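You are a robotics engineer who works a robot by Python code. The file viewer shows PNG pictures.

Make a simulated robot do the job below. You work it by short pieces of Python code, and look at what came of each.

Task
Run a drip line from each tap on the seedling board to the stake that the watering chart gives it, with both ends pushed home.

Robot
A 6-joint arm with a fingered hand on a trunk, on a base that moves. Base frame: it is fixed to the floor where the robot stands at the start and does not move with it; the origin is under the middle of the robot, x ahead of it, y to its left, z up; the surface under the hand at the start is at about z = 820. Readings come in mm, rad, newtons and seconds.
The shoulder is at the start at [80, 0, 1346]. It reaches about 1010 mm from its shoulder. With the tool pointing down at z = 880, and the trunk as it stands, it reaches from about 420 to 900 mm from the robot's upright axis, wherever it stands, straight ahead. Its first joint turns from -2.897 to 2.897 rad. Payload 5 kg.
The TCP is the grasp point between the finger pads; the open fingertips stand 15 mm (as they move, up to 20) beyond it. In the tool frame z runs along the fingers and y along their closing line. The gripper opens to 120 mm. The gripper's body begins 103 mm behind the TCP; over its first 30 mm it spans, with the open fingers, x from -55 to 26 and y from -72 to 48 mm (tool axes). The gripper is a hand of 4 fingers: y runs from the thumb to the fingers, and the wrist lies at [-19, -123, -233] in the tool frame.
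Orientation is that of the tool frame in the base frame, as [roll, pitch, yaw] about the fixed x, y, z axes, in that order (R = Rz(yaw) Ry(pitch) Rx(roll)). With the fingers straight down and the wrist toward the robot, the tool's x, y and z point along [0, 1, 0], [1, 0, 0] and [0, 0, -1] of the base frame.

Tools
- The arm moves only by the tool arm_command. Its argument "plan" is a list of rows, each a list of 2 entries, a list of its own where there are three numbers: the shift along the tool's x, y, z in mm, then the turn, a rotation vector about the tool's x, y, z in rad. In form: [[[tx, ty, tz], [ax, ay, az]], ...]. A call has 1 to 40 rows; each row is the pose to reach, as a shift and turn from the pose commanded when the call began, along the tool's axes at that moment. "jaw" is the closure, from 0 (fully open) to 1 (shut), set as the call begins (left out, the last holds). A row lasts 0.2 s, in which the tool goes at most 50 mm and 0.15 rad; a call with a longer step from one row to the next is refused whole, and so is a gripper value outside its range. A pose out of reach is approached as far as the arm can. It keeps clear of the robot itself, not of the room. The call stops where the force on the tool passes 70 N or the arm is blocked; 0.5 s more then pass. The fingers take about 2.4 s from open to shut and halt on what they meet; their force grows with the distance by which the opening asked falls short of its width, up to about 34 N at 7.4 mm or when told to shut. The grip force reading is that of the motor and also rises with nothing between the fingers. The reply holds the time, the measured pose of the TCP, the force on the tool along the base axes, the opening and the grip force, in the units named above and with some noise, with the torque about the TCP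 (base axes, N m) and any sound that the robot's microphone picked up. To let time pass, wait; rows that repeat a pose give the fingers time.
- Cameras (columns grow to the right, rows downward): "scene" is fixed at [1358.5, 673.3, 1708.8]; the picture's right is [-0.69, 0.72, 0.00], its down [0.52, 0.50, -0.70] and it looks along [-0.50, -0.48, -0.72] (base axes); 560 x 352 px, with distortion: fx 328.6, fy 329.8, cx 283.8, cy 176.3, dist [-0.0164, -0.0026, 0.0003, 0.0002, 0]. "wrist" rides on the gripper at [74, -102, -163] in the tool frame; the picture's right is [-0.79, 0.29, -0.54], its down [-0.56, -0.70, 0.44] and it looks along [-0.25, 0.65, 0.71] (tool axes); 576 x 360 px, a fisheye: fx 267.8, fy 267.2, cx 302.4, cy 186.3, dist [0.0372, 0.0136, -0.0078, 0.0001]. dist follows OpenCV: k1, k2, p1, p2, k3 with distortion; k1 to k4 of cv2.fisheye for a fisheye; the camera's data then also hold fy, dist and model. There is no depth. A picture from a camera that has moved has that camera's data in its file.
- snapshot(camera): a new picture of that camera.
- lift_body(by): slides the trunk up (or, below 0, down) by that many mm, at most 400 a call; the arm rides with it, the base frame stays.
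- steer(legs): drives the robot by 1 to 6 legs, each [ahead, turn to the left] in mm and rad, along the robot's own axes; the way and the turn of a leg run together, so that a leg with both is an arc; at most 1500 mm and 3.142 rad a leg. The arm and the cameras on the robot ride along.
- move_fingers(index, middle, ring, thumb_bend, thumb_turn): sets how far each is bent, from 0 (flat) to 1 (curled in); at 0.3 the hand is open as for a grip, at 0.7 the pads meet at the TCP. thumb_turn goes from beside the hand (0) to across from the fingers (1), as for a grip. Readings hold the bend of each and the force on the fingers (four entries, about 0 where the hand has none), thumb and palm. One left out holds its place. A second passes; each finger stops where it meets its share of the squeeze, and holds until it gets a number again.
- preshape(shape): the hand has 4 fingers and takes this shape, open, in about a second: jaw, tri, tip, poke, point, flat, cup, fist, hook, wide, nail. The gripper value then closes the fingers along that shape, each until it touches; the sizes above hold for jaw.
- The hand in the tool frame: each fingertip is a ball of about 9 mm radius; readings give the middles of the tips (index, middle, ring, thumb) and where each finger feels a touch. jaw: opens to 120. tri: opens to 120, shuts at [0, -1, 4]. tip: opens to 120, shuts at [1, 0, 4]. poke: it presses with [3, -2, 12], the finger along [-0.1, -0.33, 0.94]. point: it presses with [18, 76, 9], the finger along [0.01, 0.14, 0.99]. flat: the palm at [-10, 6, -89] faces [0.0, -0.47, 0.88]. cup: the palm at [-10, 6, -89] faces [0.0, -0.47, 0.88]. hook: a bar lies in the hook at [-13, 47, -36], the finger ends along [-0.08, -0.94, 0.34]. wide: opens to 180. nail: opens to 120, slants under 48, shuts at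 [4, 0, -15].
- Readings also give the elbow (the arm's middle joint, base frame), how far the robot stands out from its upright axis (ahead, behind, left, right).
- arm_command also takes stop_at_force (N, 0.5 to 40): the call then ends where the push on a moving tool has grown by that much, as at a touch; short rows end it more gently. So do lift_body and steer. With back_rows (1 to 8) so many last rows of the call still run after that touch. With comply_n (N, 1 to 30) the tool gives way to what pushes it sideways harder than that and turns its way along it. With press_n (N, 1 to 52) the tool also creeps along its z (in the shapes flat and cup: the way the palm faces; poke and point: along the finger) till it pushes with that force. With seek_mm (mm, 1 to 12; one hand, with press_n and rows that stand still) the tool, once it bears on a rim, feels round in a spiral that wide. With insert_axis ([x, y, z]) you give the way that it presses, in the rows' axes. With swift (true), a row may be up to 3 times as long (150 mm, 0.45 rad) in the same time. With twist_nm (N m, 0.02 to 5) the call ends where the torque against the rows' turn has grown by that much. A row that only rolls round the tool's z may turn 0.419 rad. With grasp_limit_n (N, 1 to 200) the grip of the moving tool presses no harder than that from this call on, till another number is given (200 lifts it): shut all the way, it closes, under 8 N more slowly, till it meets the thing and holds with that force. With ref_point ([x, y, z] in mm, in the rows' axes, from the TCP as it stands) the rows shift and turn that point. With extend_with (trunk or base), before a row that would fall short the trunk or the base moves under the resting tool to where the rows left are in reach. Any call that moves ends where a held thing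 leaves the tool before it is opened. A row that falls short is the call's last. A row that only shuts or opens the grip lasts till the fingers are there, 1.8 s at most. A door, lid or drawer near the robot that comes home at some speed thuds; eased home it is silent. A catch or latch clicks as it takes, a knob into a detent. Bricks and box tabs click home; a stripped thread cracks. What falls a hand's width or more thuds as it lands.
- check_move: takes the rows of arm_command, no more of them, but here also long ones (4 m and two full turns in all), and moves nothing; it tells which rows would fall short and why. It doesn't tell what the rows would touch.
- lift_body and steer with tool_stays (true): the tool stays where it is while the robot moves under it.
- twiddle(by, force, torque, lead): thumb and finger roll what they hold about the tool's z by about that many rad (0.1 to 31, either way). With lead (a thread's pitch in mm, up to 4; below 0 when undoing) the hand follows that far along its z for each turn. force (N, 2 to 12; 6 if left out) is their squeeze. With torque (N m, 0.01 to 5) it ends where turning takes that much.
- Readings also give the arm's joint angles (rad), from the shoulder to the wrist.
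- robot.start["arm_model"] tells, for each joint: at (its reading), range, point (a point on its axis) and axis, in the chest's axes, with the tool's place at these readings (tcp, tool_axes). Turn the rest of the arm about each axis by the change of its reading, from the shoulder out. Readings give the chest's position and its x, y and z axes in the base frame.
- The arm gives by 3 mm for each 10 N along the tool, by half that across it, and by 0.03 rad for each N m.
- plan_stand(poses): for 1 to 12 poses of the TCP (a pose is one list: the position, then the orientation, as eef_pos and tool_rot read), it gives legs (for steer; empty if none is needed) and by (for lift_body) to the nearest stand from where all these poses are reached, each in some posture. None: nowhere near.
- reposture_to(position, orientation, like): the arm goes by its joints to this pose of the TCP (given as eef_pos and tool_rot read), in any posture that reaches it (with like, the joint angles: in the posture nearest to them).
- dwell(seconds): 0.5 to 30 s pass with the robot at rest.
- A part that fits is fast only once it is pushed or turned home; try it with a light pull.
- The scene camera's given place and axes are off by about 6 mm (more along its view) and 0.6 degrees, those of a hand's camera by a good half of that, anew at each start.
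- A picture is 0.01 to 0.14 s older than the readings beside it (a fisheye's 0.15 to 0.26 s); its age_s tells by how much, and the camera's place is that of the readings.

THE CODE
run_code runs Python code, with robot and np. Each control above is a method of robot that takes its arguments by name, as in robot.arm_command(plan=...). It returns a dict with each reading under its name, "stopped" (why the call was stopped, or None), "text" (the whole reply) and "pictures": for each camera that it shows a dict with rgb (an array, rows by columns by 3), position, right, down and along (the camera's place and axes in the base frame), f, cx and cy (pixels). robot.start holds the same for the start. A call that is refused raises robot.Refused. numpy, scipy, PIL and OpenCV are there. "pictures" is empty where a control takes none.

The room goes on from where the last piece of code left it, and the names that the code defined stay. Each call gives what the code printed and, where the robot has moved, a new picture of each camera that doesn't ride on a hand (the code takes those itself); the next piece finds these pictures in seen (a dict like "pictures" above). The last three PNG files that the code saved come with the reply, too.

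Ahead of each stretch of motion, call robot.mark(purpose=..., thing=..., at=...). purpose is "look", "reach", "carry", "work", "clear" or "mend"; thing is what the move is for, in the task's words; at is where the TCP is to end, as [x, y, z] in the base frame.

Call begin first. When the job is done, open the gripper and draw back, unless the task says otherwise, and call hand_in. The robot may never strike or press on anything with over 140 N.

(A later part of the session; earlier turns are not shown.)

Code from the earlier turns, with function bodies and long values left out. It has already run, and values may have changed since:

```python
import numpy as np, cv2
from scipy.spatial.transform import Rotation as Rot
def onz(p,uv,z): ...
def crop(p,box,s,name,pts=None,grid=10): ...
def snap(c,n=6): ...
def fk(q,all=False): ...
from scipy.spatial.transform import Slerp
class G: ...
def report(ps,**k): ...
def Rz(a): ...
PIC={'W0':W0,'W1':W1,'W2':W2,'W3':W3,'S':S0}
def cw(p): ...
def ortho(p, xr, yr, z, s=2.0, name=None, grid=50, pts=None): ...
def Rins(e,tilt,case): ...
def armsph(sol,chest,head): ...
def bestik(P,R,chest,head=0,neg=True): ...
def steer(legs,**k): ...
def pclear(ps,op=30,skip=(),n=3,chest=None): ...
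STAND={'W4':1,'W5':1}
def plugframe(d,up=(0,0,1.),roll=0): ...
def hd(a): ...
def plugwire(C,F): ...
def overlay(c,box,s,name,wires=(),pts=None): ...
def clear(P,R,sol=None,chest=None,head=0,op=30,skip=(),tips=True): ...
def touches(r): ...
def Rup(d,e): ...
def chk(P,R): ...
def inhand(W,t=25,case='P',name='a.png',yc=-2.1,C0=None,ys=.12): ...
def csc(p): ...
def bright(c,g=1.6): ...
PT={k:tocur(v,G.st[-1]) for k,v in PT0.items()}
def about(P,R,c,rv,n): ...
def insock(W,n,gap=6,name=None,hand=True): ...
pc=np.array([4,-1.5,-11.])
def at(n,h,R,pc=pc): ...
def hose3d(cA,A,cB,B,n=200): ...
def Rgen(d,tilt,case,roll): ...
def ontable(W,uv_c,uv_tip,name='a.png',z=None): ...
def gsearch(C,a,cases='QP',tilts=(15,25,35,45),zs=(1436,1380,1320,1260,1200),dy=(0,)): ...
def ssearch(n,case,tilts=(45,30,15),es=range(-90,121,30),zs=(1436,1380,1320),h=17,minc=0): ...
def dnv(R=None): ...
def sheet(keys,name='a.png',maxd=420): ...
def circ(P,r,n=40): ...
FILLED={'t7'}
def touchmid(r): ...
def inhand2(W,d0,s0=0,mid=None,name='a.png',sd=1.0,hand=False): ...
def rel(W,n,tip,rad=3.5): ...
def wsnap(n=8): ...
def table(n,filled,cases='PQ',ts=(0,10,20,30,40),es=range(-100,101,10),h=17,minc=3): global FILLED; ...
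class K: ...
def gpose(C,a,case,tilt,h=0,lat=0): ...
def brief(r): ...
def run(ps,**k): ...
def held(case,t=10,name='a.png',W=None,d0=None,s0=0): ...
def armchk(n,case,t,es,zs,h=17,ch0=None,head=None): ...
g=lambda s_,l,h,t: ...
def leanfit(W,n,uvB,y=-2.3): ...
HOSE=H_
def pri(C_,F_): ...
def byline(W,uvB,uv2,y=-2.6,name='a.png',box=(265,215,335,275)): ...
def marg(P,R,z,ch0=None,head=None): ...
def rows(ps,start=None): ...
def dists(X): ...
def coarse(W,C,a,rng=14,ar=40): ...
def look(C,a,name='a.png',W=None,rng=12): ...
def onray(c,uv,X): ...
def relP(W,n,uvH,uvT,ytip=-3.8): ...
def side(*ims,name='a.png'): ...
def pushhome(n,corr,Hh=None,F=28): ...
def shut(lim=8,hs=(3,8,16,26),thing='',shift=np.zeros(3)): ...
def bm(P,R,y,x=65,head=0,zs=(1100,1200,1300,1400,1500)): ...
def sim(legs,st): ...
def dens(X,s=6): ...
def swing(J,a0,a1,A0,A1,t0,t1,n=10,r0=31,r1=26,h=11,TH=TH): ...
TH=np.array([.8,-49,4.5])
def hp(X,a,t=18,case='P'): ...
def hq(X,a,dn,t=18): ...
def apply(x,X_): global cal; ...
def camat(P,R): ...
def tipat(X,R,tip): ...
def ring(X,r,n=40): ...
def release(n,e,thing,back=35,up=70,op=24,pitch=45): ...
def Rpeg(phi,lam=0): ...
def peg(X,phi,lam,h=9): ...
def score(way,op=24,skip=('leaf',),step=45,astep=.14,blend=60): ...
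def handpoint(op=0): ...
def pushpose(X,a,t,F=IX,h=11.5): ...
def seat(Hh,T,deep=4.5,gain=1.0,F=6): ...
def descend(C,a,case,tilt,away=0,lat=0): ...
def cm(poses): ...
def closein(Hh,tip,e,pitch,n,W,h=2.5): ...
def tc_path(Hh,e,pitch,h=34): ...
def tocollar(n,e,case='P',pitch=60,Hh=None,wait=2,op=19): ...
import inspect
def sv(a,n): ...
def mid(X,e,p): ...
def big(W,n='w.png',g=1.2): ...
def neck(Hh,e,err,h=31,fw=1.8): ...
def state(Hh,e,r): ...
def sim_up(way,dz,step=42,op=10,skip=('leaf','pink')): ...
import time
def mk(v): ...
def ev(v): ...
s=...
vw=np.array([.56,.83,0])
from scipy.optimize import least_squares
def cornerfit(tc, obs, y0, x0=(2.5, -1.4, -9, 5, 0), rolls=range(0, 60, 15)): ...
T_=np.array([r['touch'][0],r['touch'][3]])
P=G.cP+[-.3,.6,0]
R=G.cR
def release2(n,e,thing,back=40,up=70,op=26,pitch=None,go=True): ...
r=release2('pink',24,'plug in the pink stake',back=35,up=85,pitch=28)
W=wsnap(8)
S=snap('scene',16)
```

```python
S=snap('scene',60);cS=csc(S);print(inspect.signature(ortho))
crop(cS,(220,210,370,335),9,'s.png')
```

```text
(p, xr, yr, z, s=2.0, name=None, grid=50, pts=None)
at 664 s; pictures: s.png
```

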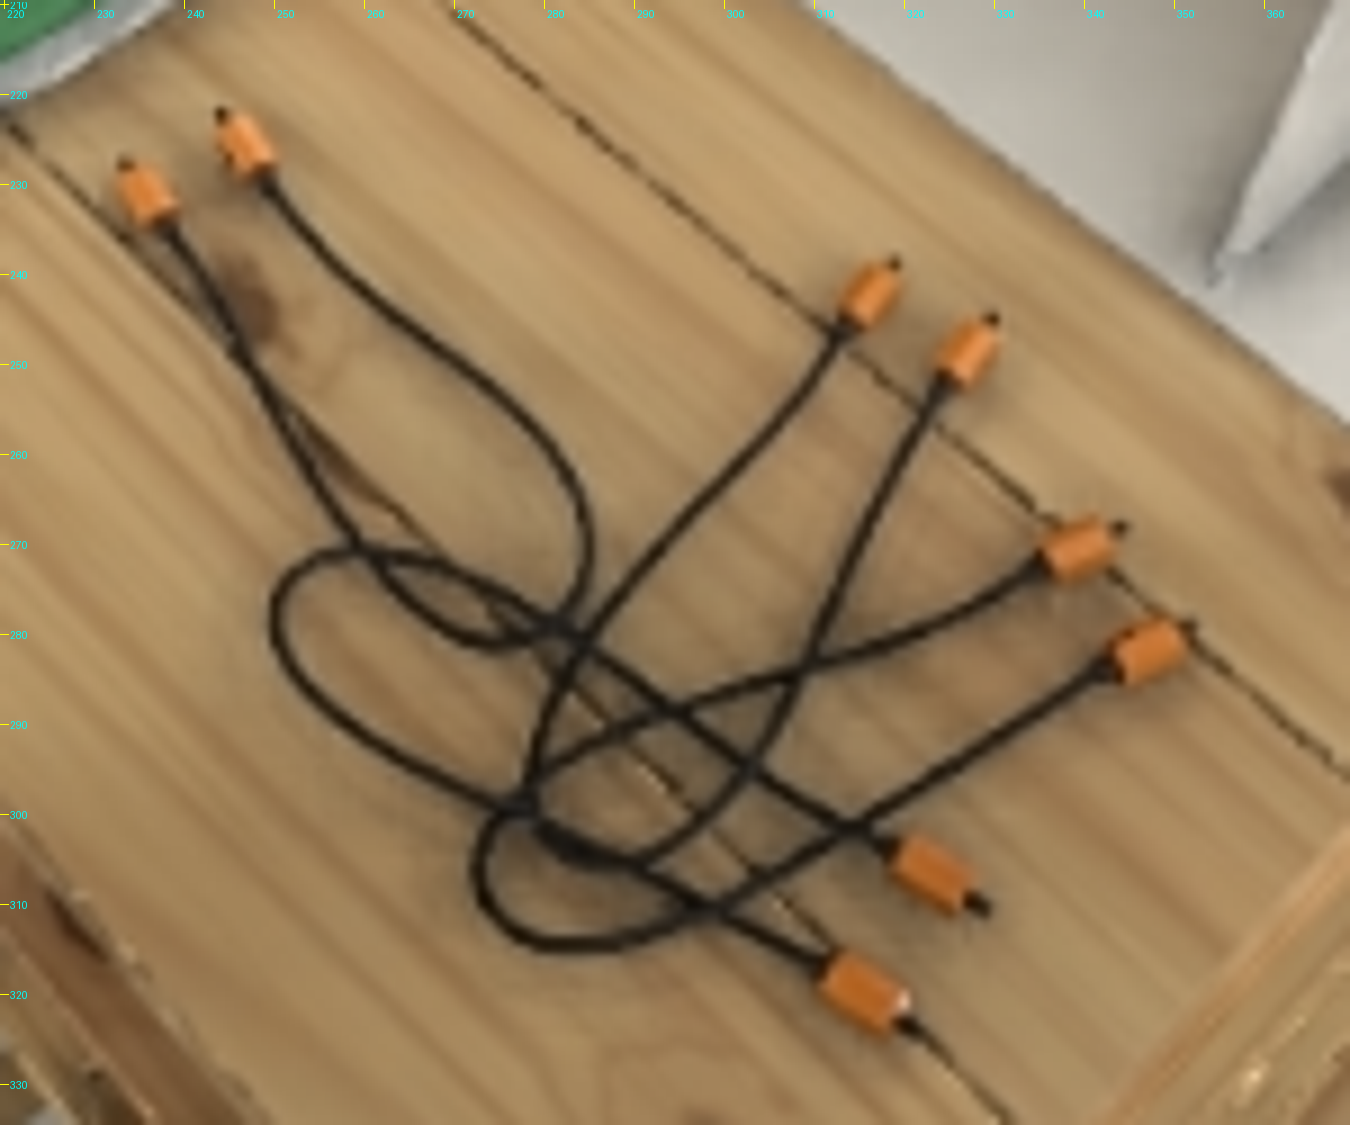

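```python
import types
fs={k:v for k,v in globals().items() if isinstance(v,types.FunctionType)}
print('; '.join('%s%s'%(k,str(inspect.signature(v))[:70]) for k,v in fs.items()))
print(robot.start['arm_model'])
for nm,uv in dict(bench_leg=(385,80),cab1=(403,77),cab2=(440,91),cab3=(490,48),bin=(357,35),br=(559,351),r=(559,100),r2=(559,200),corner=(540,62)).items(): print(nm,onz(cS,uv,0).round())
print([onz(cS,uv,820.5).round() for uv in((451,208),(335,351),(208,351),(72,119))])
```

```text
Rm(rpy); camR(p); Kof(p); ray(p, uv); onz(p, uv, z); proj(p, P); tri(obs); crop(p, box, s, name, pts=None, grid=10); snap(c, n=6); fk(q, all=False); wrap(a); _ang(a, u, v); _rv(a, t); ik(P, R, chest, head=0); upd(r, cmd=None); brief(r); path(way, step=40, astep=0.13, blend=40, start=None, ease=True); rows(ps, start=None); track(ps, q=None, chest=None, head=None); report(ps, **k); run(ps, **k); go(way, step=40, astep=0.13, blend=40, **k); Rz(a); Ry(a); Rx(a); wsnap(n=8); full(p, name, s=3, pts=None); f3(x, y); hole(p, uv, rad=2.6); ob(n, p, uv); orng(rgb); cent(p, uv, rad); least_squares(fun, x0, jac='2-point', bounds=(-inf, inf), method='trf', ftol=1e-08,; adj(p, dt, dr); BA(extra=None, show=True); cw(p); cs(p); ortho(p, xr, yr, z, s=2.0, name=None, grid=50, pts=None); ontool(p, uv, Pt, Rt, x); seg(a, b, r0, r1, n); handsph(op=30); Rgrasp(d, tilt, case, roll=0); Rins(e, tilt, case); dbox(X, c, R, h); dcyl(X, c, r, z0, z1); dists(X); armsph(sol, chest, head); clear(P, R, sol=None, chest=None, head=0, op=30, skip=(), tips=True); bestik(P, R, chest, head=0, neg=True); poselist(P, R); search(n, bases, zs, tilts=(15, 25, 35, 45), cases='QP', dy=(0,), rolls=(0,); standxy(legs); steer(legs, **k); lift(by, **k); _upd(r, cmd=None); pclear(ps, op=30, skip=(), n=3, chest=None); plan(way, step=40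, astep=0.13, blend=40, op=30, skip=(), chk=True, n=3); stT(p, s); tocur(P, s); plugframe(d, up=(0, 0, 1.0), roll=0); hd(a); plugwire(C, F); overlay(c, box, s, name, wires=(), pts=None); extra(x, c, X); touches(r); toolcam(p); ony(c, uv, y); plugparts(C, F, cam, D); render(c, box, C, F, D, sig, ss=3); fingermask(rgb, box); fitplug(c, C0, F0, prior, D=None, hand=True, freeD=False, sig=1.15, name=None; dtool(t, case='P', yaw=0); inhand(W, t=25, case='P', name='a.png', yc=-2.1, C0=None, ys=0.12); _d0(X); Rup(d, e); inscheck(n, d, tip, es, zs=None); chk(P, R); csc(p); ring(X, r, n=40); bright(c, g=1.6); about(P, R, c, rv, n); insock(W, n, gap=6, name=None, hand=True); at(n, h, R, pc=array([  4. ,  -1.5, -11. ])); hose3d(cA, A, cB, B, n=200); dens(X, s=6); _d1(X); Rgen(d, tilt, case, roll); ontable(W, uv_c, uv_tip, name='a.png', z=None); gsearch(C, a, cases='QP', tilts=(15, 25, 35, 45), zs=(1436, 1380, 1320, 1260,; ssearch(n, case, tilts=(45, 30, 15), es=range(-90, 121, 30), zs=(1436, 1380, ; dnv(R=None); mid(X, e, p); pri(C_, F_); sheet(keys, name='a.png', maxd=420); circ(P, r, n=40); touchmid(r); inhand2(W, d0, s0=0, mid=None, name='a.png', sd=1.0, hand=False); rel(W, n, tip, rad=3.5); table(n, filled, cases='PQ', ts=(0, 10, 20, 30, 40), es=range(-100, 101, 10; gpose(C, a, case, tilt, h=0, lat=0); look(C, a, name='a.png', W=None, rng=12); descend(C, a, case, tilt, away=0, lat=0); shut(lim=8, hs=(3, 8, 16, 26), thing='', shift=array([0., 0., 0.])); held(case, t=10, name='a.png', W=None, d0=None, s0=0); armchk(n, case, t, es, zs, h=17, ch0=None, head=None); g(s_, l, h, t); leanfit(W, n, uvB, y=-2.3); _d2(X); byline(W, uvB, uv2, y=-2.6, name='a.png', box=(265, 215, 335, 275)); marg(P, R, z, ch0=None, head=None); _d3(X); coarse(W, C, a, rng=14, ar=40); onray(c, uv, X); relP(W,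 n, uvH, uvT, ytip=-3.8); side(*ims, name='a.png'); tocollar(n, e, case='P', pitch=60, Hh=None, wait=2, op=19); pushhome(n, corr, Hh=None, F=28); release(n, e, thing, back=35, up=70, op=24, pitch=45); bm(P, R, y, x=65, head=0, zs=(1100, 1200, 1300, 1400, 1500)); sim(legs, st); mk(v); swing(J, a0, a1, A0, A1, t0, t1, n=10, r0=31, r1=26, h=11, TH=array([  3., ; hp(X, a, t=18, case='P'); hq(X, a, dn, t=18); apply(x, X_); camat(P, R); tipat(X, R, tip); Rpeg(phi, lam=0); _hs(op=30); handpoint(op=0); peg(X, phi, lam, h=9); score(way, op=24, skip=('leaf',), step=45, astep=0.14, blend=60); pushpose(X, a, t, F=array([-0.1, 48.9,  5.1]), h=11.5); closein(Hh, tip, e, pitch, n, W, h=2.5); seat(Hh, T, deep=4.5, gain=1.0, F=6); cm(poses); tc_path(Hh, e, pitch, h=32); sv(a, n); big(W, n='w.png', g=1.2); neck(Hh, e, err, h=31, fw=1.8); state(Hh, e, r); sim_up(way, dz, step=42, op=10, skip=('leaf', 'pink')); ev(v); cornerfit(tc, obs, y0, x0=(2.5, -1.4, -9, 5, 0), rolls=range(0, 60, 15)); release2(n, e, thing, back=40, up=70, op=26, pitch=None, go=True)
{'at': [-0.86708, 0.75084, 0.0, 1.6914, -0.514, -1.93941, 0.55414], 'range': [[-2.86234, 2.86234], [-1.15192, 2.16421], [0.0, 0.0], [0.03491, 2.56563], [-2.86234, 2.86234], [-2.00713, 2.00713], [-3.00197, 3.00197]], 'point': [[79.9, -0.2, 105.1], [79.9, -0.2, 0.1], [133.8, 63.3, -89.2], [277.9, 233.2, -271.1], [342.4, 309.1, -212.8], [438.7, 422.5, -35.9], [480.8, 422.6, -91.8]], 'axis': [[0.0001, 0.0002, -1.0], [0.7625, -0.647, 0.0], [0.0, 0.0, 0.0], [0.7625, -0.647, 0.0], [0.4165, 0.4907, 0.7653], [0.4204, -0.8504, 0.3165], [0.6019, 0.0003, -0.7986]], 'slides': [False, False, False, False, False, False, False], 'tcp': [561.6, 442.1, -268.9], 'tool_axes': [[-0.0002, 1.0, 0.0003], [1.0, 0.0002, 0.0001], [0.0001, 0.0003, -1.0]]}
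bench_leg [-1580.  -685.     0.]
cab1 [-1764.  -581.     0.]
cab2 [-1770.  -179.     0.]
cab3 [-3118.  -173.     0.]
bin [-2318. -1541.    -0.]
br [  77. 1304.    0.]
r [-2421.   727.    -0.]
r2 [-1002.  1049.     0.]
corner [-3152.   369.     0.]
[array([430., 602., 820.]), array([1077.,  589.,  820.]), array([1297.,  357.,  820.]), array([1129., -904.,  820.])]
at 664 s; pictures: none, as the robot has not moved
```

```python
print({k:(np.round(v['position']).tolist(),np.round(v['along'],2).tolist()) for k,v in PIC.items()})
print(STAND)
big(W,g=1.0)
ortho(cS,(-1500,1500),(-1200,1600),0,s=0.35,name='a.png',grid=200);pass
```

```text
{'W0': ([459.0, 516.0, 1240.0], [0.65, -0.25, -0.71]), 'W1': ([397.0, 91.0, 1148.0], [0.86, -0.25, -0.45]), 'W2': ([426.0, -168.0, 1161.0], [0.79, -0.25, -0.56]), 'W3': ([487.0, -379.0, 1175.0], [0.63, -0.43, -0.65]), 'S': ([1358.0, 673.0, 1709.0], [-0.5, -0.48, -0.72]), 'W4': ([550.0, -534.0, 1175.0], [0.64, -0.41, -0.65]), 'W5': ([733.0, -333.0, 1046.0], [0.57, 0.38, -0.73]), 'W21': ([331.0, -369.0, 905.0], [0.97, 0.25, 0.0]), 'W13': ([736.0, -341.0, 1030.0], [0.57, 0.38, -0.73]), 'W19': ([669.0, -421.0, 1328.0], [0.74, -0.13, -0.66]), 'W38': ([374.0, -452.0, 962.0], [0.68, 0.65, -0.34]), 'W41': ([362.0, -361.0, 1019.0], [0.83, 0.22, -0.51]), 'W43': ([357.0, -358.0, 1009.0], [0.83, 0.21, -0.51]), 'W45': ([326.0, -332.0, 1138.0], [0.88, 0.18, -0.44]), 'W46': ([399.0, -591.0, 1091.0], [0.78, 0.1, -0.62]), 'W47': ([619.0, -429.0, 1063.0], [0.0, -0.43, -0.91]), 'W48': ([613.0, -420.0, 1037.0], [0.0, -0.43, -0.9]), 'W49': ([609.0, -465.0, 1078.0], [0.0, -0.43, -0.9]), 'W57': ([556.0, -227.0, 1117.0], [0.72, -0.31, -0.63]), 'W59': ([610.0, -304.0, 1189.0], [0.57, -0.4, -0.72]), 'm2a': ([562.0, -130.0, 1242.0], [0.71, 0.14, -0.69]), 'm2b': ([521.0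, -263.0, 1205.0], [0.85, 0.37, -0.38]), 'm2c': ([409.0, -562.0, 888.0], [0.45, 0.89, 0.06])}
{'W4': 1, 'W5': 1, 'W21': 1, 'W13': 1, 'W19': 1, 'W38': 1, 'W41': 1, 'W43': 1, 'W45': 1, 'W46': 1, 'W47': 1, 'W48': 1, 'W49': 1, 'W57': 1, 'W59': 1, 'm2a': 2, 'm2b': 2, 'm2c': 2}
at 664 s; pictures: w.png, a.png
```

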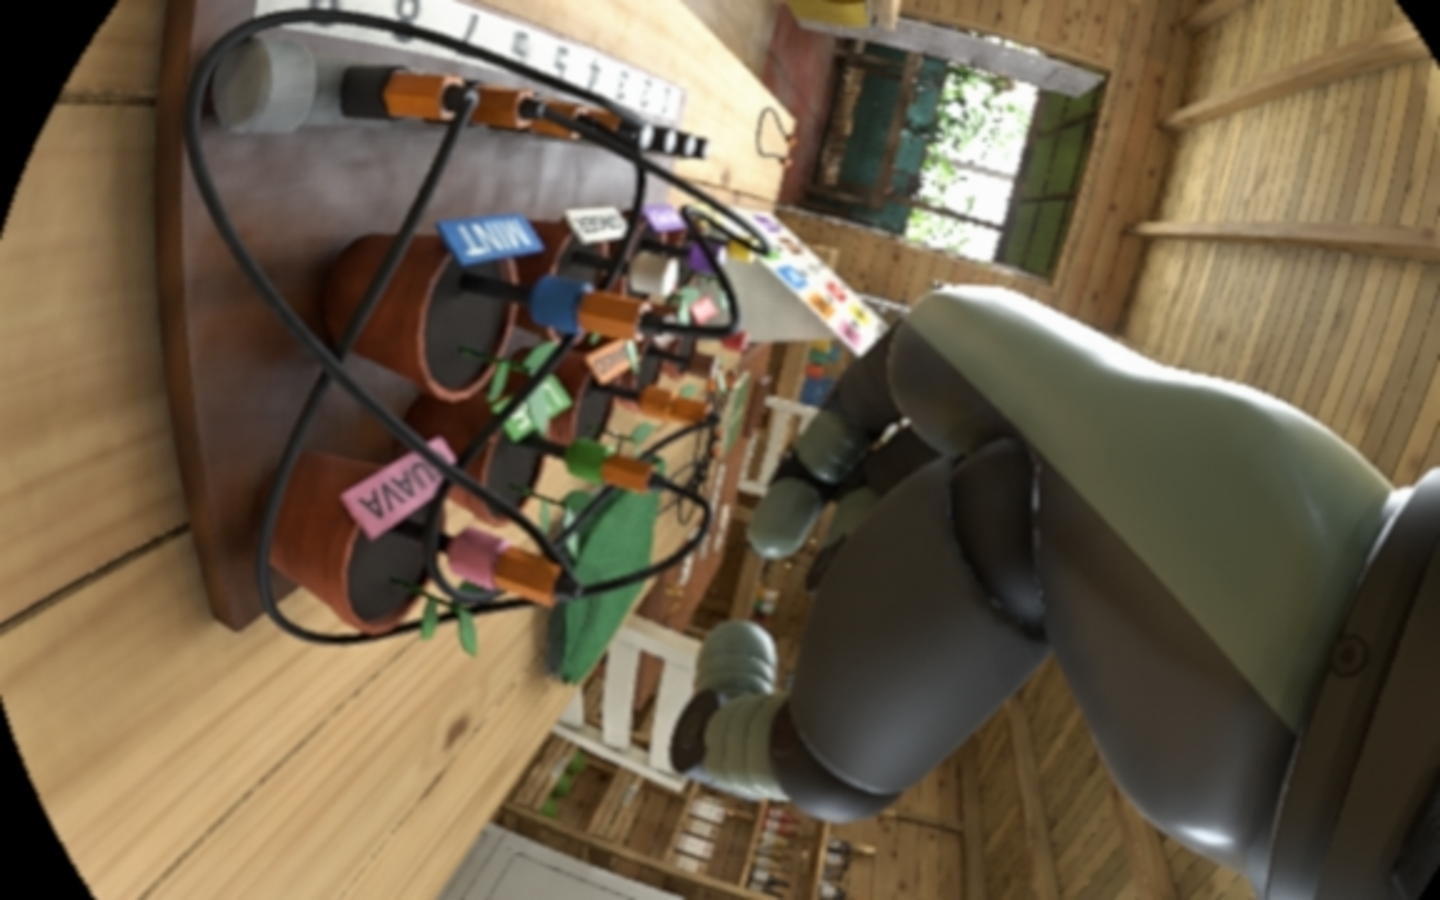

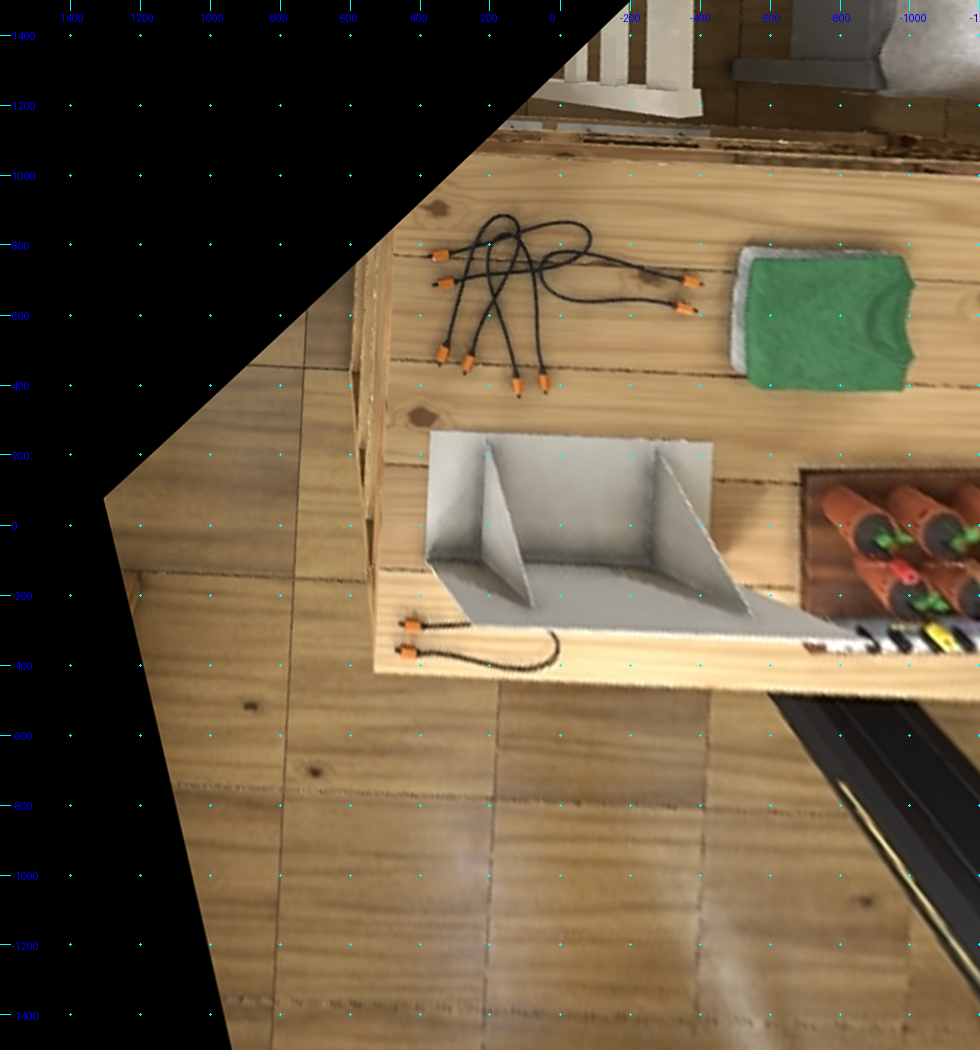

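```python
cam=camat(*pushpose([513,-19.5],158,0,TH,30))
for uv in((106,45),(150,5.6),(112,22),(50,1)): print(uv,onz(cam,uv,0).round(),onz(cam,uv,200).round())
print(onz(cS,(558,163),0).round())
crop(cS,(500,120,560,220),8,'s.png')
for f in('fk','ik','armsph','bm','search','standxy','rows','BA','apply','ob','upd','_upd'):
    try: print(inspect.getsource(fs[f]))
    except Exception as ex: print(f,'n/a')
```

```text
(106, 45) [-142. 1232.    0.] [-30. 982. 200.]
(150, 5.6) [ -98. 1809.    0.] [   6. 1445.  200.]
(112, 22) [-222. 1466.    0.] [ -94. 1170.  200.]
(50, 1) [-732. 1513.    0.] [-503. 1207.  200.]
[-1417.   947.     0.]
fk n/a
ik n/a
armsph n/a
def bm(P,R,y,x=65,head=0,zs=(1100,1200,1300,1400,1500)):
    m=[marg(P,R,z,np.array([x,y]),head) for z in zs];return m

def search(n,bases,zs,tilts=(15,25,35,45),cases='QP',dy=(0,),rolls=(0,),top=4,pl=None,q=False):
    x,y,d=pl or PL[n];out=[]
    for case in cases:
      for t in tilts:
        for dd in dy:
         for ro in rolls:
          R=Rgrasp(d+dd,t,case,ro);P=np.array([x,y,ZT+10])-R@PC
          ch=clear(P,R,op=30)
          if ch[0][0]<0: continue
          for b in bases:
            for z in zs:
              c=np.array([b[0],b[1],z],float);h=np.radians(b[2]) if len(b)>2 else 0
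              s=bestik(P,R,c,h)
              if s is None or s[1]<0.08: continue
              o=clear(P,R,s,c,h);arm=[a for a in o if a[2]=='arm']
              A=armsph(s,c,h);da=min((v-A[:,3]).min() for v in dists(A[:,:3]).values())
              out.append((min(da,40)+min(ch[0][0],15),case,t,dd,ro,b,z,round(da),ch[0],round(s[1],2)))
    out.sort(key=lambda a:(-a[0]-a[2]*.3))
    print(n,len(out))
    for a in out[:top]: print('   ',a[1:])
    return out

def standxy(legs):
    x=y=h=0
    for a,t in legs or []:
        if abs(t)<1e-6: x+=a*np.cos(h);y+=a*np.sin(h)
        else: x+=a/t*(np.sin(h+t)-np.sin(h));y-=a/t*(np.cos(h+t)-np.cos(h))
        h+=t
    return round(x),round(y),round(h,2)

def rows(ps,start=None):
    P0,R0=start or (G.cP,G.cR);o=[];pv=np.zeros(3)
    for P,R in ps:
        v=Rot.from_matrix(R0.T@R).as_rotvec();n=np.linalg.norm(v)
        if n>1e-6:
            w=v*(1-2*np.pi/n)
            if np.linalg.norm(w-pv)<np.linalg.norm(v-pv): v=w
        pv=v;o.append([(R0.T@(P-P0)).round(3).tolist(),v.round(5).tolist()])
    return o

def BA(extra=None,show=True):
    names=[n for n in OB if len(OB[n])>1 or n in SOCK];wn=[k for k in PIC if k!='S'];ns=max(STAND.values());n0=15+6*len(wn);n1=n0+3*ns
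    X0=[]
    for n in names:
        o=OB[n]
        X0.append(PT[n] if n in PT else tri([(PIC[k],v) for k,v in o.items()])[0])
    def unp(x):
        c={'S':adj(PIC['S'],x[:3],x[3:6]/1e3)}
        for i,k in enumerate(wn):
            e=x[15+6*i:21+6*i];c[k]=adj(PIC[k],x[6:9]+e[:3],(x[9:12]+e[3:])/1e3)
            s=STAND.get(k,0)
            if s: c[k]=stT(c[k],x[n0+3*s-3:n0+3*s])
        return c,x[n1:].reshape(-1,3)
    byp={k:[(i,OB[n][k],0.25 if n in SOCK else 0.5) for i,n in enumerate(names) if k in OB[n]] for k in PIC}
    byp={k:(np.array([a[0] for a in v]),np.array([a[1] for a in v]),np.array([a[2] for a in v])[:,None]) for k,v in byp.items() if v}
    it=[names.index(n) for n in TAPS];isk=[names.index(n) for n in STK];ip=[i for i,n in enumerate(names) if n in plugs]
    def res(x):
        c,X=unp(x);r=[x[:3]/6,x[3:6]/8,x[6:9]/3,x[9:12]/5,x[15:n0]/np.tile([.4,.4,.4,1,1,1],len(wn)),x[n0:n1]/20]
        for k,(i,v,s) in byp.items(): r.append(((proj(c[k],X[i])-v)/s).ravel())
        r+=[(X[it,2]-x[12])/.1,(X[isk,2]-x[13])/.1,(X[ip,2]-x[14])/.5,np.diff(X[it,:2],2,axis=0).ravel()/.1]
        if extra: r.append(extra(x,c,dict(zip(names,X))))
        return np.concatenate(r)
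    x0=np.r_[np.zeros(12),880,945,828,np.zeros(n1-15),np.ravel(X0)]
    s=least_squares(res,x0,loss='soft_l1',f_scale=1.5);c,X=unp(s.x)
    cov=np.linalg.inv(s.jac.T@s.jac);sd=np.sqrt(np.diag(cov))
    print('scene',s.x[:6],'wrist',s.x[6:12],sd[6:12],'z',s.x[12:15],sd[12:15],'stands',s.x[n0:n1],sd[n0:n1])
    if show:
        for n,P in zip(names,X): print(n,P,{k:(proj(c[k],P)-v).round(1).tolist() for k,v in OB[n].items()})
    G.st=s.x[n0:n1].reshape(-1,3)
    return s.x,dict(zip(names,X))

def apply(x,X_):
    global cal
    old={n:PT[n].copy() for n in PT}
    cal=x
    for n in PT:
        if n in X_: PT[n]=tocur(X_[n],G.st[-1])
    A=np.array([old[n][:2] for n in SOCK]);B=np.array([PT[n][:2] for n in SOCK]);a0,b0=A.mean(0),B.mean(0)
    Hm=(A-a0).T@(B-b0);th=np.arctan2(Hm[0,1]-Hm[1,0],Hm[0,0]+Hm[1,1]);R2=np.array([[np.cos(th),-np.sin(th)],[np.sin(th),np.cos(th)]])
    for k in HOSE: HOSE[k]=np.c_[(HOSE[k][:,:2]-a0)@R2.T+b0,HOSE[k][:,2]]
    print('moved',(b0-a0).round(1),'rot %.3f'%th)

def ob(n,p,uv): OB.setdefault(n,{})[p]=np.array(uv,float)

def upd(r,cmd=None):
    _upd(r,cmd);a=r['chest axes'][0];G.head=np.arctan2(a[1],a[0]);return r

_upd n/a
at 664 s; pictures: s.png
```

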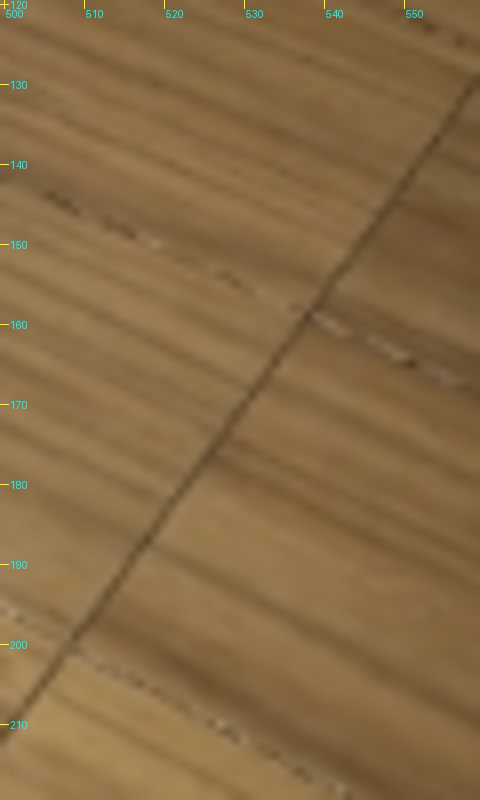

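```python
o=fk(G.q);print(type(o),[np.round(x,2) for x in o]);print(G.P,G.chest,G.head)
def fkw(q,chest=None,head=None):
    chest=G.chest if chest is None else chest;H=Rz(np.degrees(G.head if head is None else head));P,R=fk(q)[:2];return (chest+H@P,H@R)
print(fkw(G.q),G.R.round(2))
s=bestik(G.P,G.R,G.chest,G.head);print(s)
```

```text
<class 'numpy.ndarray'> [array([ -0.44,  -0.41,   0.8 , 586.41]), array([ -0.19,   0.91,   0.36, -18.22]), array([  -0.88,    0.01,   -0.48, -358.95]), array([0., 0., 0., 1.])]
[ 653.19 -467.31 1033.06] [  68.5 -439.4 1391.9] -0.01460042258879481
Traceback (most recent call last):
  File "code405", line 4, in <module>
    print(fkw(G.q),G.R.round(2))
          ~~~^^^^^
  File "code405", line 3, in fkw
    chest=G.chest if chest is None else chest;H=Rz(np.degrees(G.head if head is None else head));P,R=fk(q)[:2];return (chest+H@P,H@R)
                                                                                                                             ~^~
ValueError: matmul: Input operand 1 has a mismatch in its core dimension 0, with gufunc signature (n?,k),(k,m?)->(n?,m?) (size 4 is different from 3)
at 664 s; pictures: none, as the robot has not moved
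```

```python
def Rzr(h): return np.array([[np.cos(h),-np.sin(h),0],[np.sin(h),np.cos(h),0],[0,0,1.]])
def fkw(q,chest=None,head=None):
    chest=G.chest if chest is None else chest;H=Rzr(G.head if head is None else head);T=fk(np.array(q,float));return (chest+H@T[:3,3],H@T[:3,:3])
print(fkw(G.q)[0],np.abs(fkw(G.q)[1]-G.R).max())
def jcheck(qs,n=10):
    qs=[np.array(G.q)]+[np.array(q,float) for q in qs];ps=[]
    for a,b in zip(qs,qs[1:]): ps+=[fkw(a+(b-a)*t) for t in np.arange(1,n+1)/n]
    return robot.check_move(plan=rows(ps[:40]))['text'].split('\n')[0]
import re
for q1 in(-2.2,-1.8,-1.5,-1.2,-.9,-.6,-.3,0,.3,.6,.9,1.2,1.5,1.8,2.2):
    o=[]
    for q4 in(1.5,2.1):
        qa=np.array([q1,.2,0,q4,.5,-1.2,-1.5]);qb=qa.copy();qb[1]=-.8
        t=jcheck([qa,qb],20);m=re.search(r'row (\d+)',t)
        o.append('ok' if 'every row' in t else '%.2f %s'%(.2-(int(m.group(1))-21)*.05,re.search(r'\(row \d+: ([^;]*)',t).group(1)[:40]))
    print(q1,o)
```

```text
[ 654.58 -466.18 1032.95] 0.002461994509845522
-2.2 ["0.25 the arm would meet the robot's body", "0.25 the arm would meet the robot's body"]
-1.8 ["-0.30 the arm would meet the robot's body", "-0.55 the arm would meet the robot's body"]
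-1.5 ["-0.40 the arm would meet the robot's body", "-0.65 the arm would meet the robot's body"]
-1.2 ["-0.50 the arm would meet the robot's body", 'ok']
-0.9 ["-0.35 the arm would meet the robot's body", "-0.35 the arm would meet the robot's body"]
-0.6 ["-0.25 the arm would meet the robot's body", "-0.30 the arm would meet the robot's body"]
-0.3 ["-0.25 the arm would meet the robot's body", "-0.25 the arm would meet the robot's body"]
0 ["-0.30 the arm would meet the robot's body", "-0.30 the arm would meet the robot's body"]
0.3 ["-0.25 the arm would meet the robot's body", "-0.25 the arm would meet the robot's body"]
0.6 ["-0.25 the arm would meet the robot's body", "-0.25 the arm would meet the robot's body"]
0.9 ["-0.35 the arm would meet the robot's body", "-0.35 the arm would meet the robot's body"]
1.2 ["-0.60 the arm would meet the robot's body", 'ok']
1.5 ["-0.65 the arm can't take that pose from this p", 'ok']
1.8 ['ok', 'ok']
2.2 ["0.25 the arm would meet the robot's body", "0.25 the arm would meet the robot's body"]
at 664 s; pictures: scene
```

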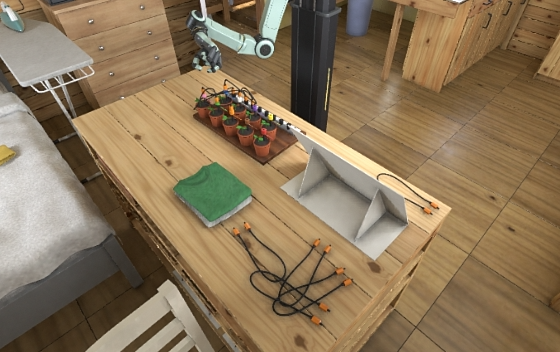

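```python
def q2min(q1): return np.interp(abs(q1),[0,.7,.9,1.2,1.8],[-.22,-.22,-.3,-.42,-.3])
def mq(s): q=s[0];return min(s[1],q[1]-q2min(q[0])+.05,1.95-abs(q[0]),q[3]-.25)
def mf(P,R,st):
    s=bestik(P,R,np.array([st[0],st[1],st[3]],float),np.radians(st[2]));return -1 if s is None else mq(s)
def edge(y): return 356+(y+861)*74/1463
def corners(x,y,h): 
    return np.array([[x,y]])+np.array([[296,338],[296,-338],[-296,-338],[-296,338]])@Rzr(np.radians(h))[:2,:2].T
def xmax(y,h,gap=15):
    c=corners(0,y,h);return min(edge(min(p[1],602))-p[0] for p in c)-gap
order=['t5','purple','t4','brown','t3','white','t2','red','t1','yellow'];F0=set(FILLED);ALW={}
HOSE0=dict(HOSE)
for i,n in enumerate(order):
    FILLED=F0|set(order[:i]);ALW[n]={}
    for e_ in range(-110,61,10):
        cl=min(clear(*tipat(PT[n]+[0,0,11],Rins(e_,p,'P'),pc),op=10,skip=(n,'leaf','h_C','h_D','h_E'),tips=False)[0][0] for p in(12,25))
        if cl>=2: ALW[n][e_]=cl
    print(n,{k:int(v) for k,v in ALW[n].items()})
FILLED=F0
```

```text
t5 {-50: 6, -40: 4, -30: 4, -20: 3}
purple {-110: 14, -100: 16, -90: 12, -80: 9, -70: 9, -60: 10, -50: 12, -40: 15, -30: 18, -20: 21, -10: 28, 0: 37, 10: 32, 20: 23}
t4 {-60: 4, -50: 6, -40: 4, -30: 4, -20: 3}
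brown {-110: 14, -100: 16, -90: 12, -80: 9, -70: 9, -60: 10, -50: 12, -40: 15, -30: 11, -20: 4}
t3 {-50: 6, -40: 4, -30: 4, -20: 3}
white {-50: 2, -40: 10, -30: 15, -20: 20, -10: 27, 0: 36, 10: 27, 20: 17, 30: 9, 40: 2}
t2 {-60: 3, -50: 6, -40: 4, -30: 4, -20: 3}
red {-100: 11, -90: 29, -80: 39, -70: 39, -60: 39, -50: 33, -40: 25, -30: 19, -20: 16, -10: 13, 20: 3}
t1 {-100: 4, -90: 9, -80: 15, -70: 18, -60: 18, -50: 18, -40: 18, -30: 14, -20: 7}
yellow {-110: 5, -100: 13, -90: 18, -80: 23, -70: 30, -60: 39, -50: 39, -40: 39, -30: 39, -20: 39, -10: 39, 0: 37, 10: 27, 20: 17, 30: 2}
at 664 s; pictures: none, as the robot has not moved
```

```python
def stscore(st,verbose=False):
    res={}
    for n in order:
        es=[e_ for e_ in ALW[n] if (n[0]!='t' or -50<=e_<=-30) and e_>=-70]
        best=max((min(mf(*tipat(PT[n]+[0,0,h],Rins(e_,p,'P'),pc),st) for p,h in((8,15),(18,40),(30,15))),e_) for e_ in es);res[n]=(round(best[0],2),best[1])
    pk={(y,a_):round(mf(*gpose(np.array([edge(y)+75,y]),a_,'P',18),st),2) for y in(60,200,350,550) for a_ in(60,90,120)}
    if verbose: print(res,pk)
    return min(v[0] for v in res.values()),min(v for k,v in pk.items() if k[1]==90),np.mean([v>.1 for v in pk.values()])
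out=[];t0=time.time()
for h in(-3,-25,-50,-93):
    for y in(0,100,200,300,400):
        for dx in(0,90):
            for z in(1280,1380,1480):
                st=(round(xmax(y,h)-dx),y,h,z);out.append((stscore(st),st))
print(time.time()-t0)
out.sort(key=lambda a:-(min(a[0][0],.35)+min(a[0][1],.3)+.2*a[0][2]))
for a in out[:16]: print(np.round(a[0],2),a[1])
```

```text
14.530071496963501
[0.35 0.36 1.  ] (-150, 100, -50, 1280)
[0.41 0.48 1.  ] (-145, 200, -50, 1280)
[0.38 0.34 1.  ] (-50, 300, -50, 1280)
[0.33 0.36 1.  ] (-92, 300, -25, 1280)
[0.32 0.39 1.  ] (-97, 200, -25, 1280)
[0.32 0.46 1.  ] (-140, 300, -50, 1280)
[0.32 0.36 0.92] (-150, 100, -50, 1380)
[0.24 0.37 1.  ] (-55, 200, -50, 1280)
[0.19 0.39 1.  ] (-102, 100, -25, 1280)
[0.34 0.17 0.83] (-2, 300, -25, 1280)
[0.17 0.32 1.  ] (-102, 100, -25, 1380)
[0.16 0.38 1.  ] (-107, 0, -25, 1280)
[0.13 0.31 1.  ] (-97, 200, -25, 1480)
[0.14 0.29 1.  ] (-55, 200, -50, 1380)
[0.14 0.31 0.92] (-107, 0, -25, 1380)
[0.13 0.31 0.92] (-45, 400, -50, 1280)
at 664 s; pictures: none, as the robot has not moved
```

```python
def armcl(P,R,st):
    c=np.array([st[0],st[1],st[3]],float);h=np.radians(st[2]);s=bestik(P,R,c,h)
    if s is None: return None
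    A=armsph(s,c,h);return min((round(float((v-A[:,3]).min())),k) for k,v in dists(A[:,:3]).items() if not k.startswith('h_')),s
for st in((-110,250,-45,1280),(-110,250,-45,1330),(-70,280,-40,1300),(-130,200,-45,1300)):
    print(st,'xmax',round(xmax(st[1],st[2],0)))
    for n in order:
        es=(-50,-40,-30) if n[0]=='t' else [e_ for e_ in(-70,-50,-30,-10,10) if e_ in ALW[n]]
        print('  ',n,['%d:%.2f/%s'%(e_,min(mf(*tipat(PT[n]+[0,0,15],Rins(e_,p,'P'),pc),st) for p in(8,30)),(armcl(*tipat(PT[n]+[0,0,15],Rins(e_,15,'P'),pc),st) or [[0]])[0][0]) for e_ in es])
    for y in(60,200,350,550): print('   pick',y,['%d:%.2f/%s'%(a_,mf(*gpose(np.array([edge(y)+75,y]),a_,'P',18),st),(armcl(*gpose(np.array([edge(y)+75,y]),a_,'P',18),st) or [[0]])[0][0]) for a_ in(0,30,60,90,120,150,180,210)])
```

```text
(-110, 250, -45, 1280) xmax -35
   t5 ['-50:0.48/144', '-40:0.30/149', '-30:0.17/150']
   purple ['-70:0.67/154', '-50:0.68/173', '-30:0.39/180', '-10:0.11/161', '10:-1.00/0']
   t4 ['-50:0.52/145', '-40:0.38/150', '-30:0.25/151']
   brown ['-70:0.82/128', '-50:0.79/128', '-30:0.38/138']
   t3 ['-50:0.45/147', '-40:0.46/152', '-30:0.32/152']
   white ['-50:0.55/176', '-30:0.17/173', '-10:-1.00/0', '10:-1.00/0']
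   t2 ['-50:0.38/148', '-40:0.42/153', '-30:0.38/154']
   red ['-70:0.75/143', '-50:0.69/149', '-30:0.59/138', '-10:0.25/127']
   t1 ['-50:0.33/149', '-40:0.36/154', '-30:0.41/155']
   yellow ['-70:0.58/159', '-50:0.56/172', '-30:0.56/178', '-10:0.30/176', '10:0.03/134']
   pick 60 ['0:0.28/163', '30:0.40/181', '60:0.42/184', '90:0.43/171', '120:0.22/141', '150:0.02/90', '180:-0.11/67', '210:-0.17/80']
   pick 200 ['0:0.13/163', '30:0.41/180', '60:0.40/184', '90:0.46/170', '120:0.31/149', '150:0.10/139', '180:-0.08/72', '210:-0.19/30']
   pick 350 ['0:0.02/165', '30:0.30/180', '60:0.53/183', '90:0.57/170', '120:0.45/149', '150:0.25/130', '180:0.06/69', '210:-0.03/30']
   pick 550 ['0:0.09/179', '30:0.27/183', '60:0.47/185', '90:0.62/171', '120:0.66/153', '150:0.52/130', '180:0.40/63', '210:-1.00/0']
(-110, 250, -45, 1330) xmax -35
   t5 ['-50:0.26/144', '-40:0.12/149', '-30:0.01/150']
   purple ['-70:0.64/154', '-50:0.63/179', '-30:0.24/184', '-10:-0.05/161', '10:-1.00/0']
   t4 ['-50:0.36/145', '-40:0.20/150', '-30:0.09/151']
   brown ['-70:0.80/128', '-50:0.73/128', '-30:0.20/138']
   t3 ['-50:0.44/147', '-40:0.27/152', '-30:0.15/152']
   white ['-50:0.35/176', '-30:-0.01/173', '-10:-1.00/0', '10:-1.00/0']
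   t2 ['-50:0.37/148', '-40:0.34/153', '-30:0.21/154']
   red ['-70:0.73/147', '-50:0.67/150', '-30:0.41/138', '-10:0.10/127']
   t1 ['-50:0.31/149', '-40:0.34/154', '-30:0.27/155']
   yellow ['-70:0.55/170', '-50:0.52/180', '-30:0.41/184', '-10:0.16/179', '10:-0.14/134']
   pick 60 ['0:0.39/170', '30:0.35/184', '60:0.38/186', '90:0.52/176', '120:0.32/141', '150:0.12/90', '180:0.04/67', '210:-1.00/0']
   pick 200 ['0:0.23/170', '30:0.47/184', '60:0.35/186', '90:0.42/176', '120:0.42/161', '150:0.20/140', '180:0.03/72', '210:-0.01/30']
   pick 350 ['0:0.12/172', '30:0.41/183', '60:0.57/186', '90:0.52/176', '120:0.57/160', '150:0.35/130', '180:0.17/69', '210:-1.00/0']
   pick 550 ['0:0.22/181', '30:0.38/183', '60:0.47/186', '90:0.62/177', '120:0.75/164', '150:0.63/130', '180:0.02/63', '210:-1.00/0']
(-70, 280, -40, 1300) xmax -27
   t5 ['-50:0.33/144', '-40:0.20/149', '-30:0.08/150']
   purple ['-70:0.61/154', '-50:0.64/174', '-30:0.31/181', '-10:0.03/161', '10:-1.00/0']
   t4 ['-50:0.42/145', '-40:0.27/150', '-30:0.16/151']
   brown ['-70:0.73/128', '-50:0.73/128', '-30:0.31/138']
   t3 ['-50:0.42/147', '-40:0.33/152', '-30:0.22/152']
   white ['-50:0.42/176', '-30:0.08/173', '-10:-1.00/0', '10:-1.00/0']
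   t2 ['-50:0.34/148', '-40:0.40/153', '-30:0.28/154']
   red ['-70:0.65/141', '-50:0.61/149', '-30:0.50/138', '-10:0.21/127']
   t1 ['-50:0.27/149', '-40:0.32/154', '-30:0.33/155']
   yellow ['-70:0.50/160', '-50:0.50/173', '-30:0.47/178', '-10:0.23/177', '10:-0.03/134']
   pick 60 ['0:0.34/165', '30:0.30/182', '60:0.35/184', '90:0.40/171', '120:0.17/141', '150:-0.03/90', '180:-0.18/67', '210:-0.28/80']
   pick 200 ['0:0.16/164', '30:0.31/182', '60:0.26/186', '90:0.36/171', '120:0.27/150', '150:0.04/137', '180:-0.15/72', '210:-0.30/30']
   pick 350 ['0:0.02/164', '30:0.32/181', '60:0.42/185', '90:0.37/171', '120:0.42/149', '150:0.20/130', '180:-0.01/69', '210:-0.17/30']
   pick 550 ['0:-0.01/174', '30:0.23/182', '60:0.50/184', '90:0.67/171', '120:0.63/151', '150:0.46/130', '180:0.27/63', '210:-1.00/0']
(-130, 200, -45, 1300) xmax -37
   t5 ['-50:0.51/144', '-40:0.31/149', '-30:0.18/150']
   purple ['-70:0.65/154', '-50:0.64/177', '-30:0.41/182', '-10:0.13/161', '10:-1.00/0']
   t4 ['-50:0.47/145', '-40:0.39/150', '-30:0.25/151']
   brown ['-70:0.82/128', '-50:0.77/128', '-30:0.39/138']
   t3 ['-50:0.41/147', '-40:0.45/152', '-30:0.32/152']
   white ['-50:0.60/176', '-30:0.21/173', '-10:-0.03/161', '10:-1.00/0']
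   t2 ['-50:0.36/148', '-40:0.38/153', '-30:0.38/154']
   red ['-70:0.77/147', '-50:0.69/150', '-30:0.61/138', '-10:0.24/127']
   t1 ['-50:0.31/149', '-40:0.33/154', '-30:0.37/155']
   yellow ['-70:0.58/165', '-50:0.53/177', '-30:0.58/181', '-10:0.29/178', '10:0.05/134']
   pick 60 ['0:0.28/167', '30:0.42/184', '60:0.41/186', '90:0.52/173', '120:0.31/141', '150:0.11/90', '180:-0.01/67', '210:-1.00/0']
   pick 200 ['0:0.14/168', '30:0.43/183', '60:0.48/186', '90:0.47/173', '120:0.42/155', '150:0.21/140', '180:0.04/72', '210:0.03/30']
   pick 350 ['0:0.08/171', '30:0.34/183', '60:0.59/186', '90:0.65/173', '120:0.57/155', '150:0.37/130', '180:0.22/69', '210:-1.00/0']
   pick 550 ['0:-1.00/0', '30:0.35/183', '60:0.42/186', '90:0.56/176', '120:0.69/162', '150:0.68/130', '180:-1.00/0', '210:-1.00/0']
at 664 s; pictures: none, as the robot has not moved
```

```python
st0=np.array(G.r['robot x, y, heading']);goal=np.array([-120,220,np.radians(-45)])
TAB=np.array([[356,-861],[430,602],[1290,585],[1215,-905.]]);SHELF=np.array([[-110,1195],[-60,1900],[-1200,1980],[-1250,1280.]])
def segd(P,A,B):
    t=np.clip(((P-A)@(B-A))/((B-A)@(B-A)),0,1);return np.linalg.norm(P-A-t[:,None]*(B-A),axis=1).min()
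def inside(P,Q):
    s=np.array([np.cross(np.r_[Q[(i+1)%len(Q)]-Q[i],0],np.c_[P-Q[i],np.zeros(len(P))])[:,2] for i in range(len(Q))]);return ((s>0).all(0)|(s<0).all(0)).any()
def polyd(A,B):
    d=min(min(segd(A,B[i],B[(i+1)%len(B)]) for i in range(len(B))),min(segd(B,A[i],A[(i+1)%len(A)]) for i in range(len(A))))
    return -d if inside(A,B) or inside(B,A) else d
def basecl(tr): return [round(min(polyd(corners(x,y,np.degrees(h)),O) for x,y,h in tr)) for O in(TAB,SHELF)]
def legsof(x): return [[-340*abs(x[0]),x[0]],[x[1],0],[-x[2]*abs(goal[2]-st0[2]-x[0]),goal[2]-st0[2]-x[0]]]
for R2 in(120,180,240):
    s=least_squares(lambda x:sim(legsof([x[0],x[1],R2]),st0)[-1][:2]-goal[:2],[-2,-100]);L=np.round(legsof([*s.x,R2]),3).tolist();tr=sim(L,st0);print(R2,L,tr[-1].round(2),s.cost.round(1),basecl(tr))
```

```text
120 [[-767.143, -2.256], [-1.189, 0.0], [-178.429, 1.487]] [-192.62  281.22   -0.78] 4500.0 [30, 468]
180 [[-712.988, -2.097], [-1.048, 0.0], [-238.973, 1.328]] [-244.35  294.87   -0.78] 10528.6 [29, 458]
240 [[-662.783, -1.949], [-0.902, 0.0], [-283.192, 1.18]] [-292.27  291.6    -0.79] 17369.4 [28, 465]
at 664 s; pictures: none, as the robot has not moved
```

```python
def legsof(x): return [[-270*abs(x[0]),x[0]],[x[1],0],[-x[2]*abs(goal[2]-st0[2]-x[0]),goal[2]-st0[2]-x[0]]]
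s=least_squares(lambda x:sim(legsof([x[0],x[1],80]),st0)[-1][:2]-goal[:2],[-1.8,-300]);L=np.round(legsof([*s.x,80]),3).tolist();tr=sim(L,st0);print(L,tr[-1].round(2),s.cost.round(1),basecl(tr))
sol=bestik(G.P,G.R,G.chest,G.head);best={}
for x,y,h in np.r_[[st0],tr]:
    H=Rzr(h-st0[2]);f=lambda X:np.r_[x,y,0]+H@(X-np.r_[st0[:2],0])
    for d,k,w in clear(f(G.P),H@G.R,sol,f(G.chest),G.head+h-st0[2],26):
        if k not in best or d<best[k][0]: best[k]=(d,k,w)
print(sorted(best.values())[:5],f(G.P).round())
print([ (np.r_[x,y,0]+Rzr(h-st0[2])@(G.P-np.r_[st0[:2],0])).round().tolist() for x,y,h in tr[::3]])
```

```text
[[-515.622, -1.91], [-228.158, 0.0], [-91.225, 1.14]] [-119.84  220.01   -0.79] 0.0 [15, 527]
[(50.5, 'h_C', 'hand'), (63.6, 'blue', 'hand'), (66.1, 'pink', 'hand'), (88.7, 'h_E', 'hand'), (96.0, 'h_D', 'hand')] [ 283. -205. 1033.]
[[587.0, -572.0, 1033.0], [288.0, -787.0, 1033.0], [-80.0, -805.0, 1033.0], [-399.0, -622.0, 1033.0], [-375.0, -557.0, 1033.0], [-351.0, -493.0, 1033.0], [-327.0, -429.0, 1033.0], [-186.0, -425.0, 1033.0], [12.0, -394.0, 1033.0], [188.0, -299.0, 1033.0]]
at 664 s; pictures: none, as the robot has not moved
```

```python
def legsof(x): return [[-35,0],[-255*abs(x[0]),x[0]],[x[1],0],[-x[2]*abs(goal[2]-st0[2]-x[0]),goal[2]-st0[2]-x[0]]]
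s=least_squares(lambda x:sim(legsof([x[0],x[1],60]),st0)[-1][:2]-goal[:2],[-1.8,-300]);L=np.round(legsof([*s.x,60]),3).tolist();tr=sim(L,st0);print(L,tr[-1].round(2),basecl(tr))
robot.mark(purpose='reach',thing='drip line for tap 5 (drive to the left of the board)',at=[283,-205,921])
r=steer(L);print(r['stopped'])
S=snap('scene',10);crop(csc(S),(260,20,520,230),5,'s.png')
```

```text
[[-35.0, 0.0], [-488.23, -1.915], [-270.598, 0.0], [-68.714, 1.145]] [-119.8   220.     -0.79] [4, 527]
t 675.2 P [282.4, -223.1, 1032.0] F [0.2, -0.4, 0.0] w 27.1 ff 0.0 0.0 [] 
[-106.3, 213.3, -0.806] [609.0, 296.0, 338.0, 338.0] [-107.9, 214.2, 1392.8]
None
at 675 s; pictures: scene, s.png
```

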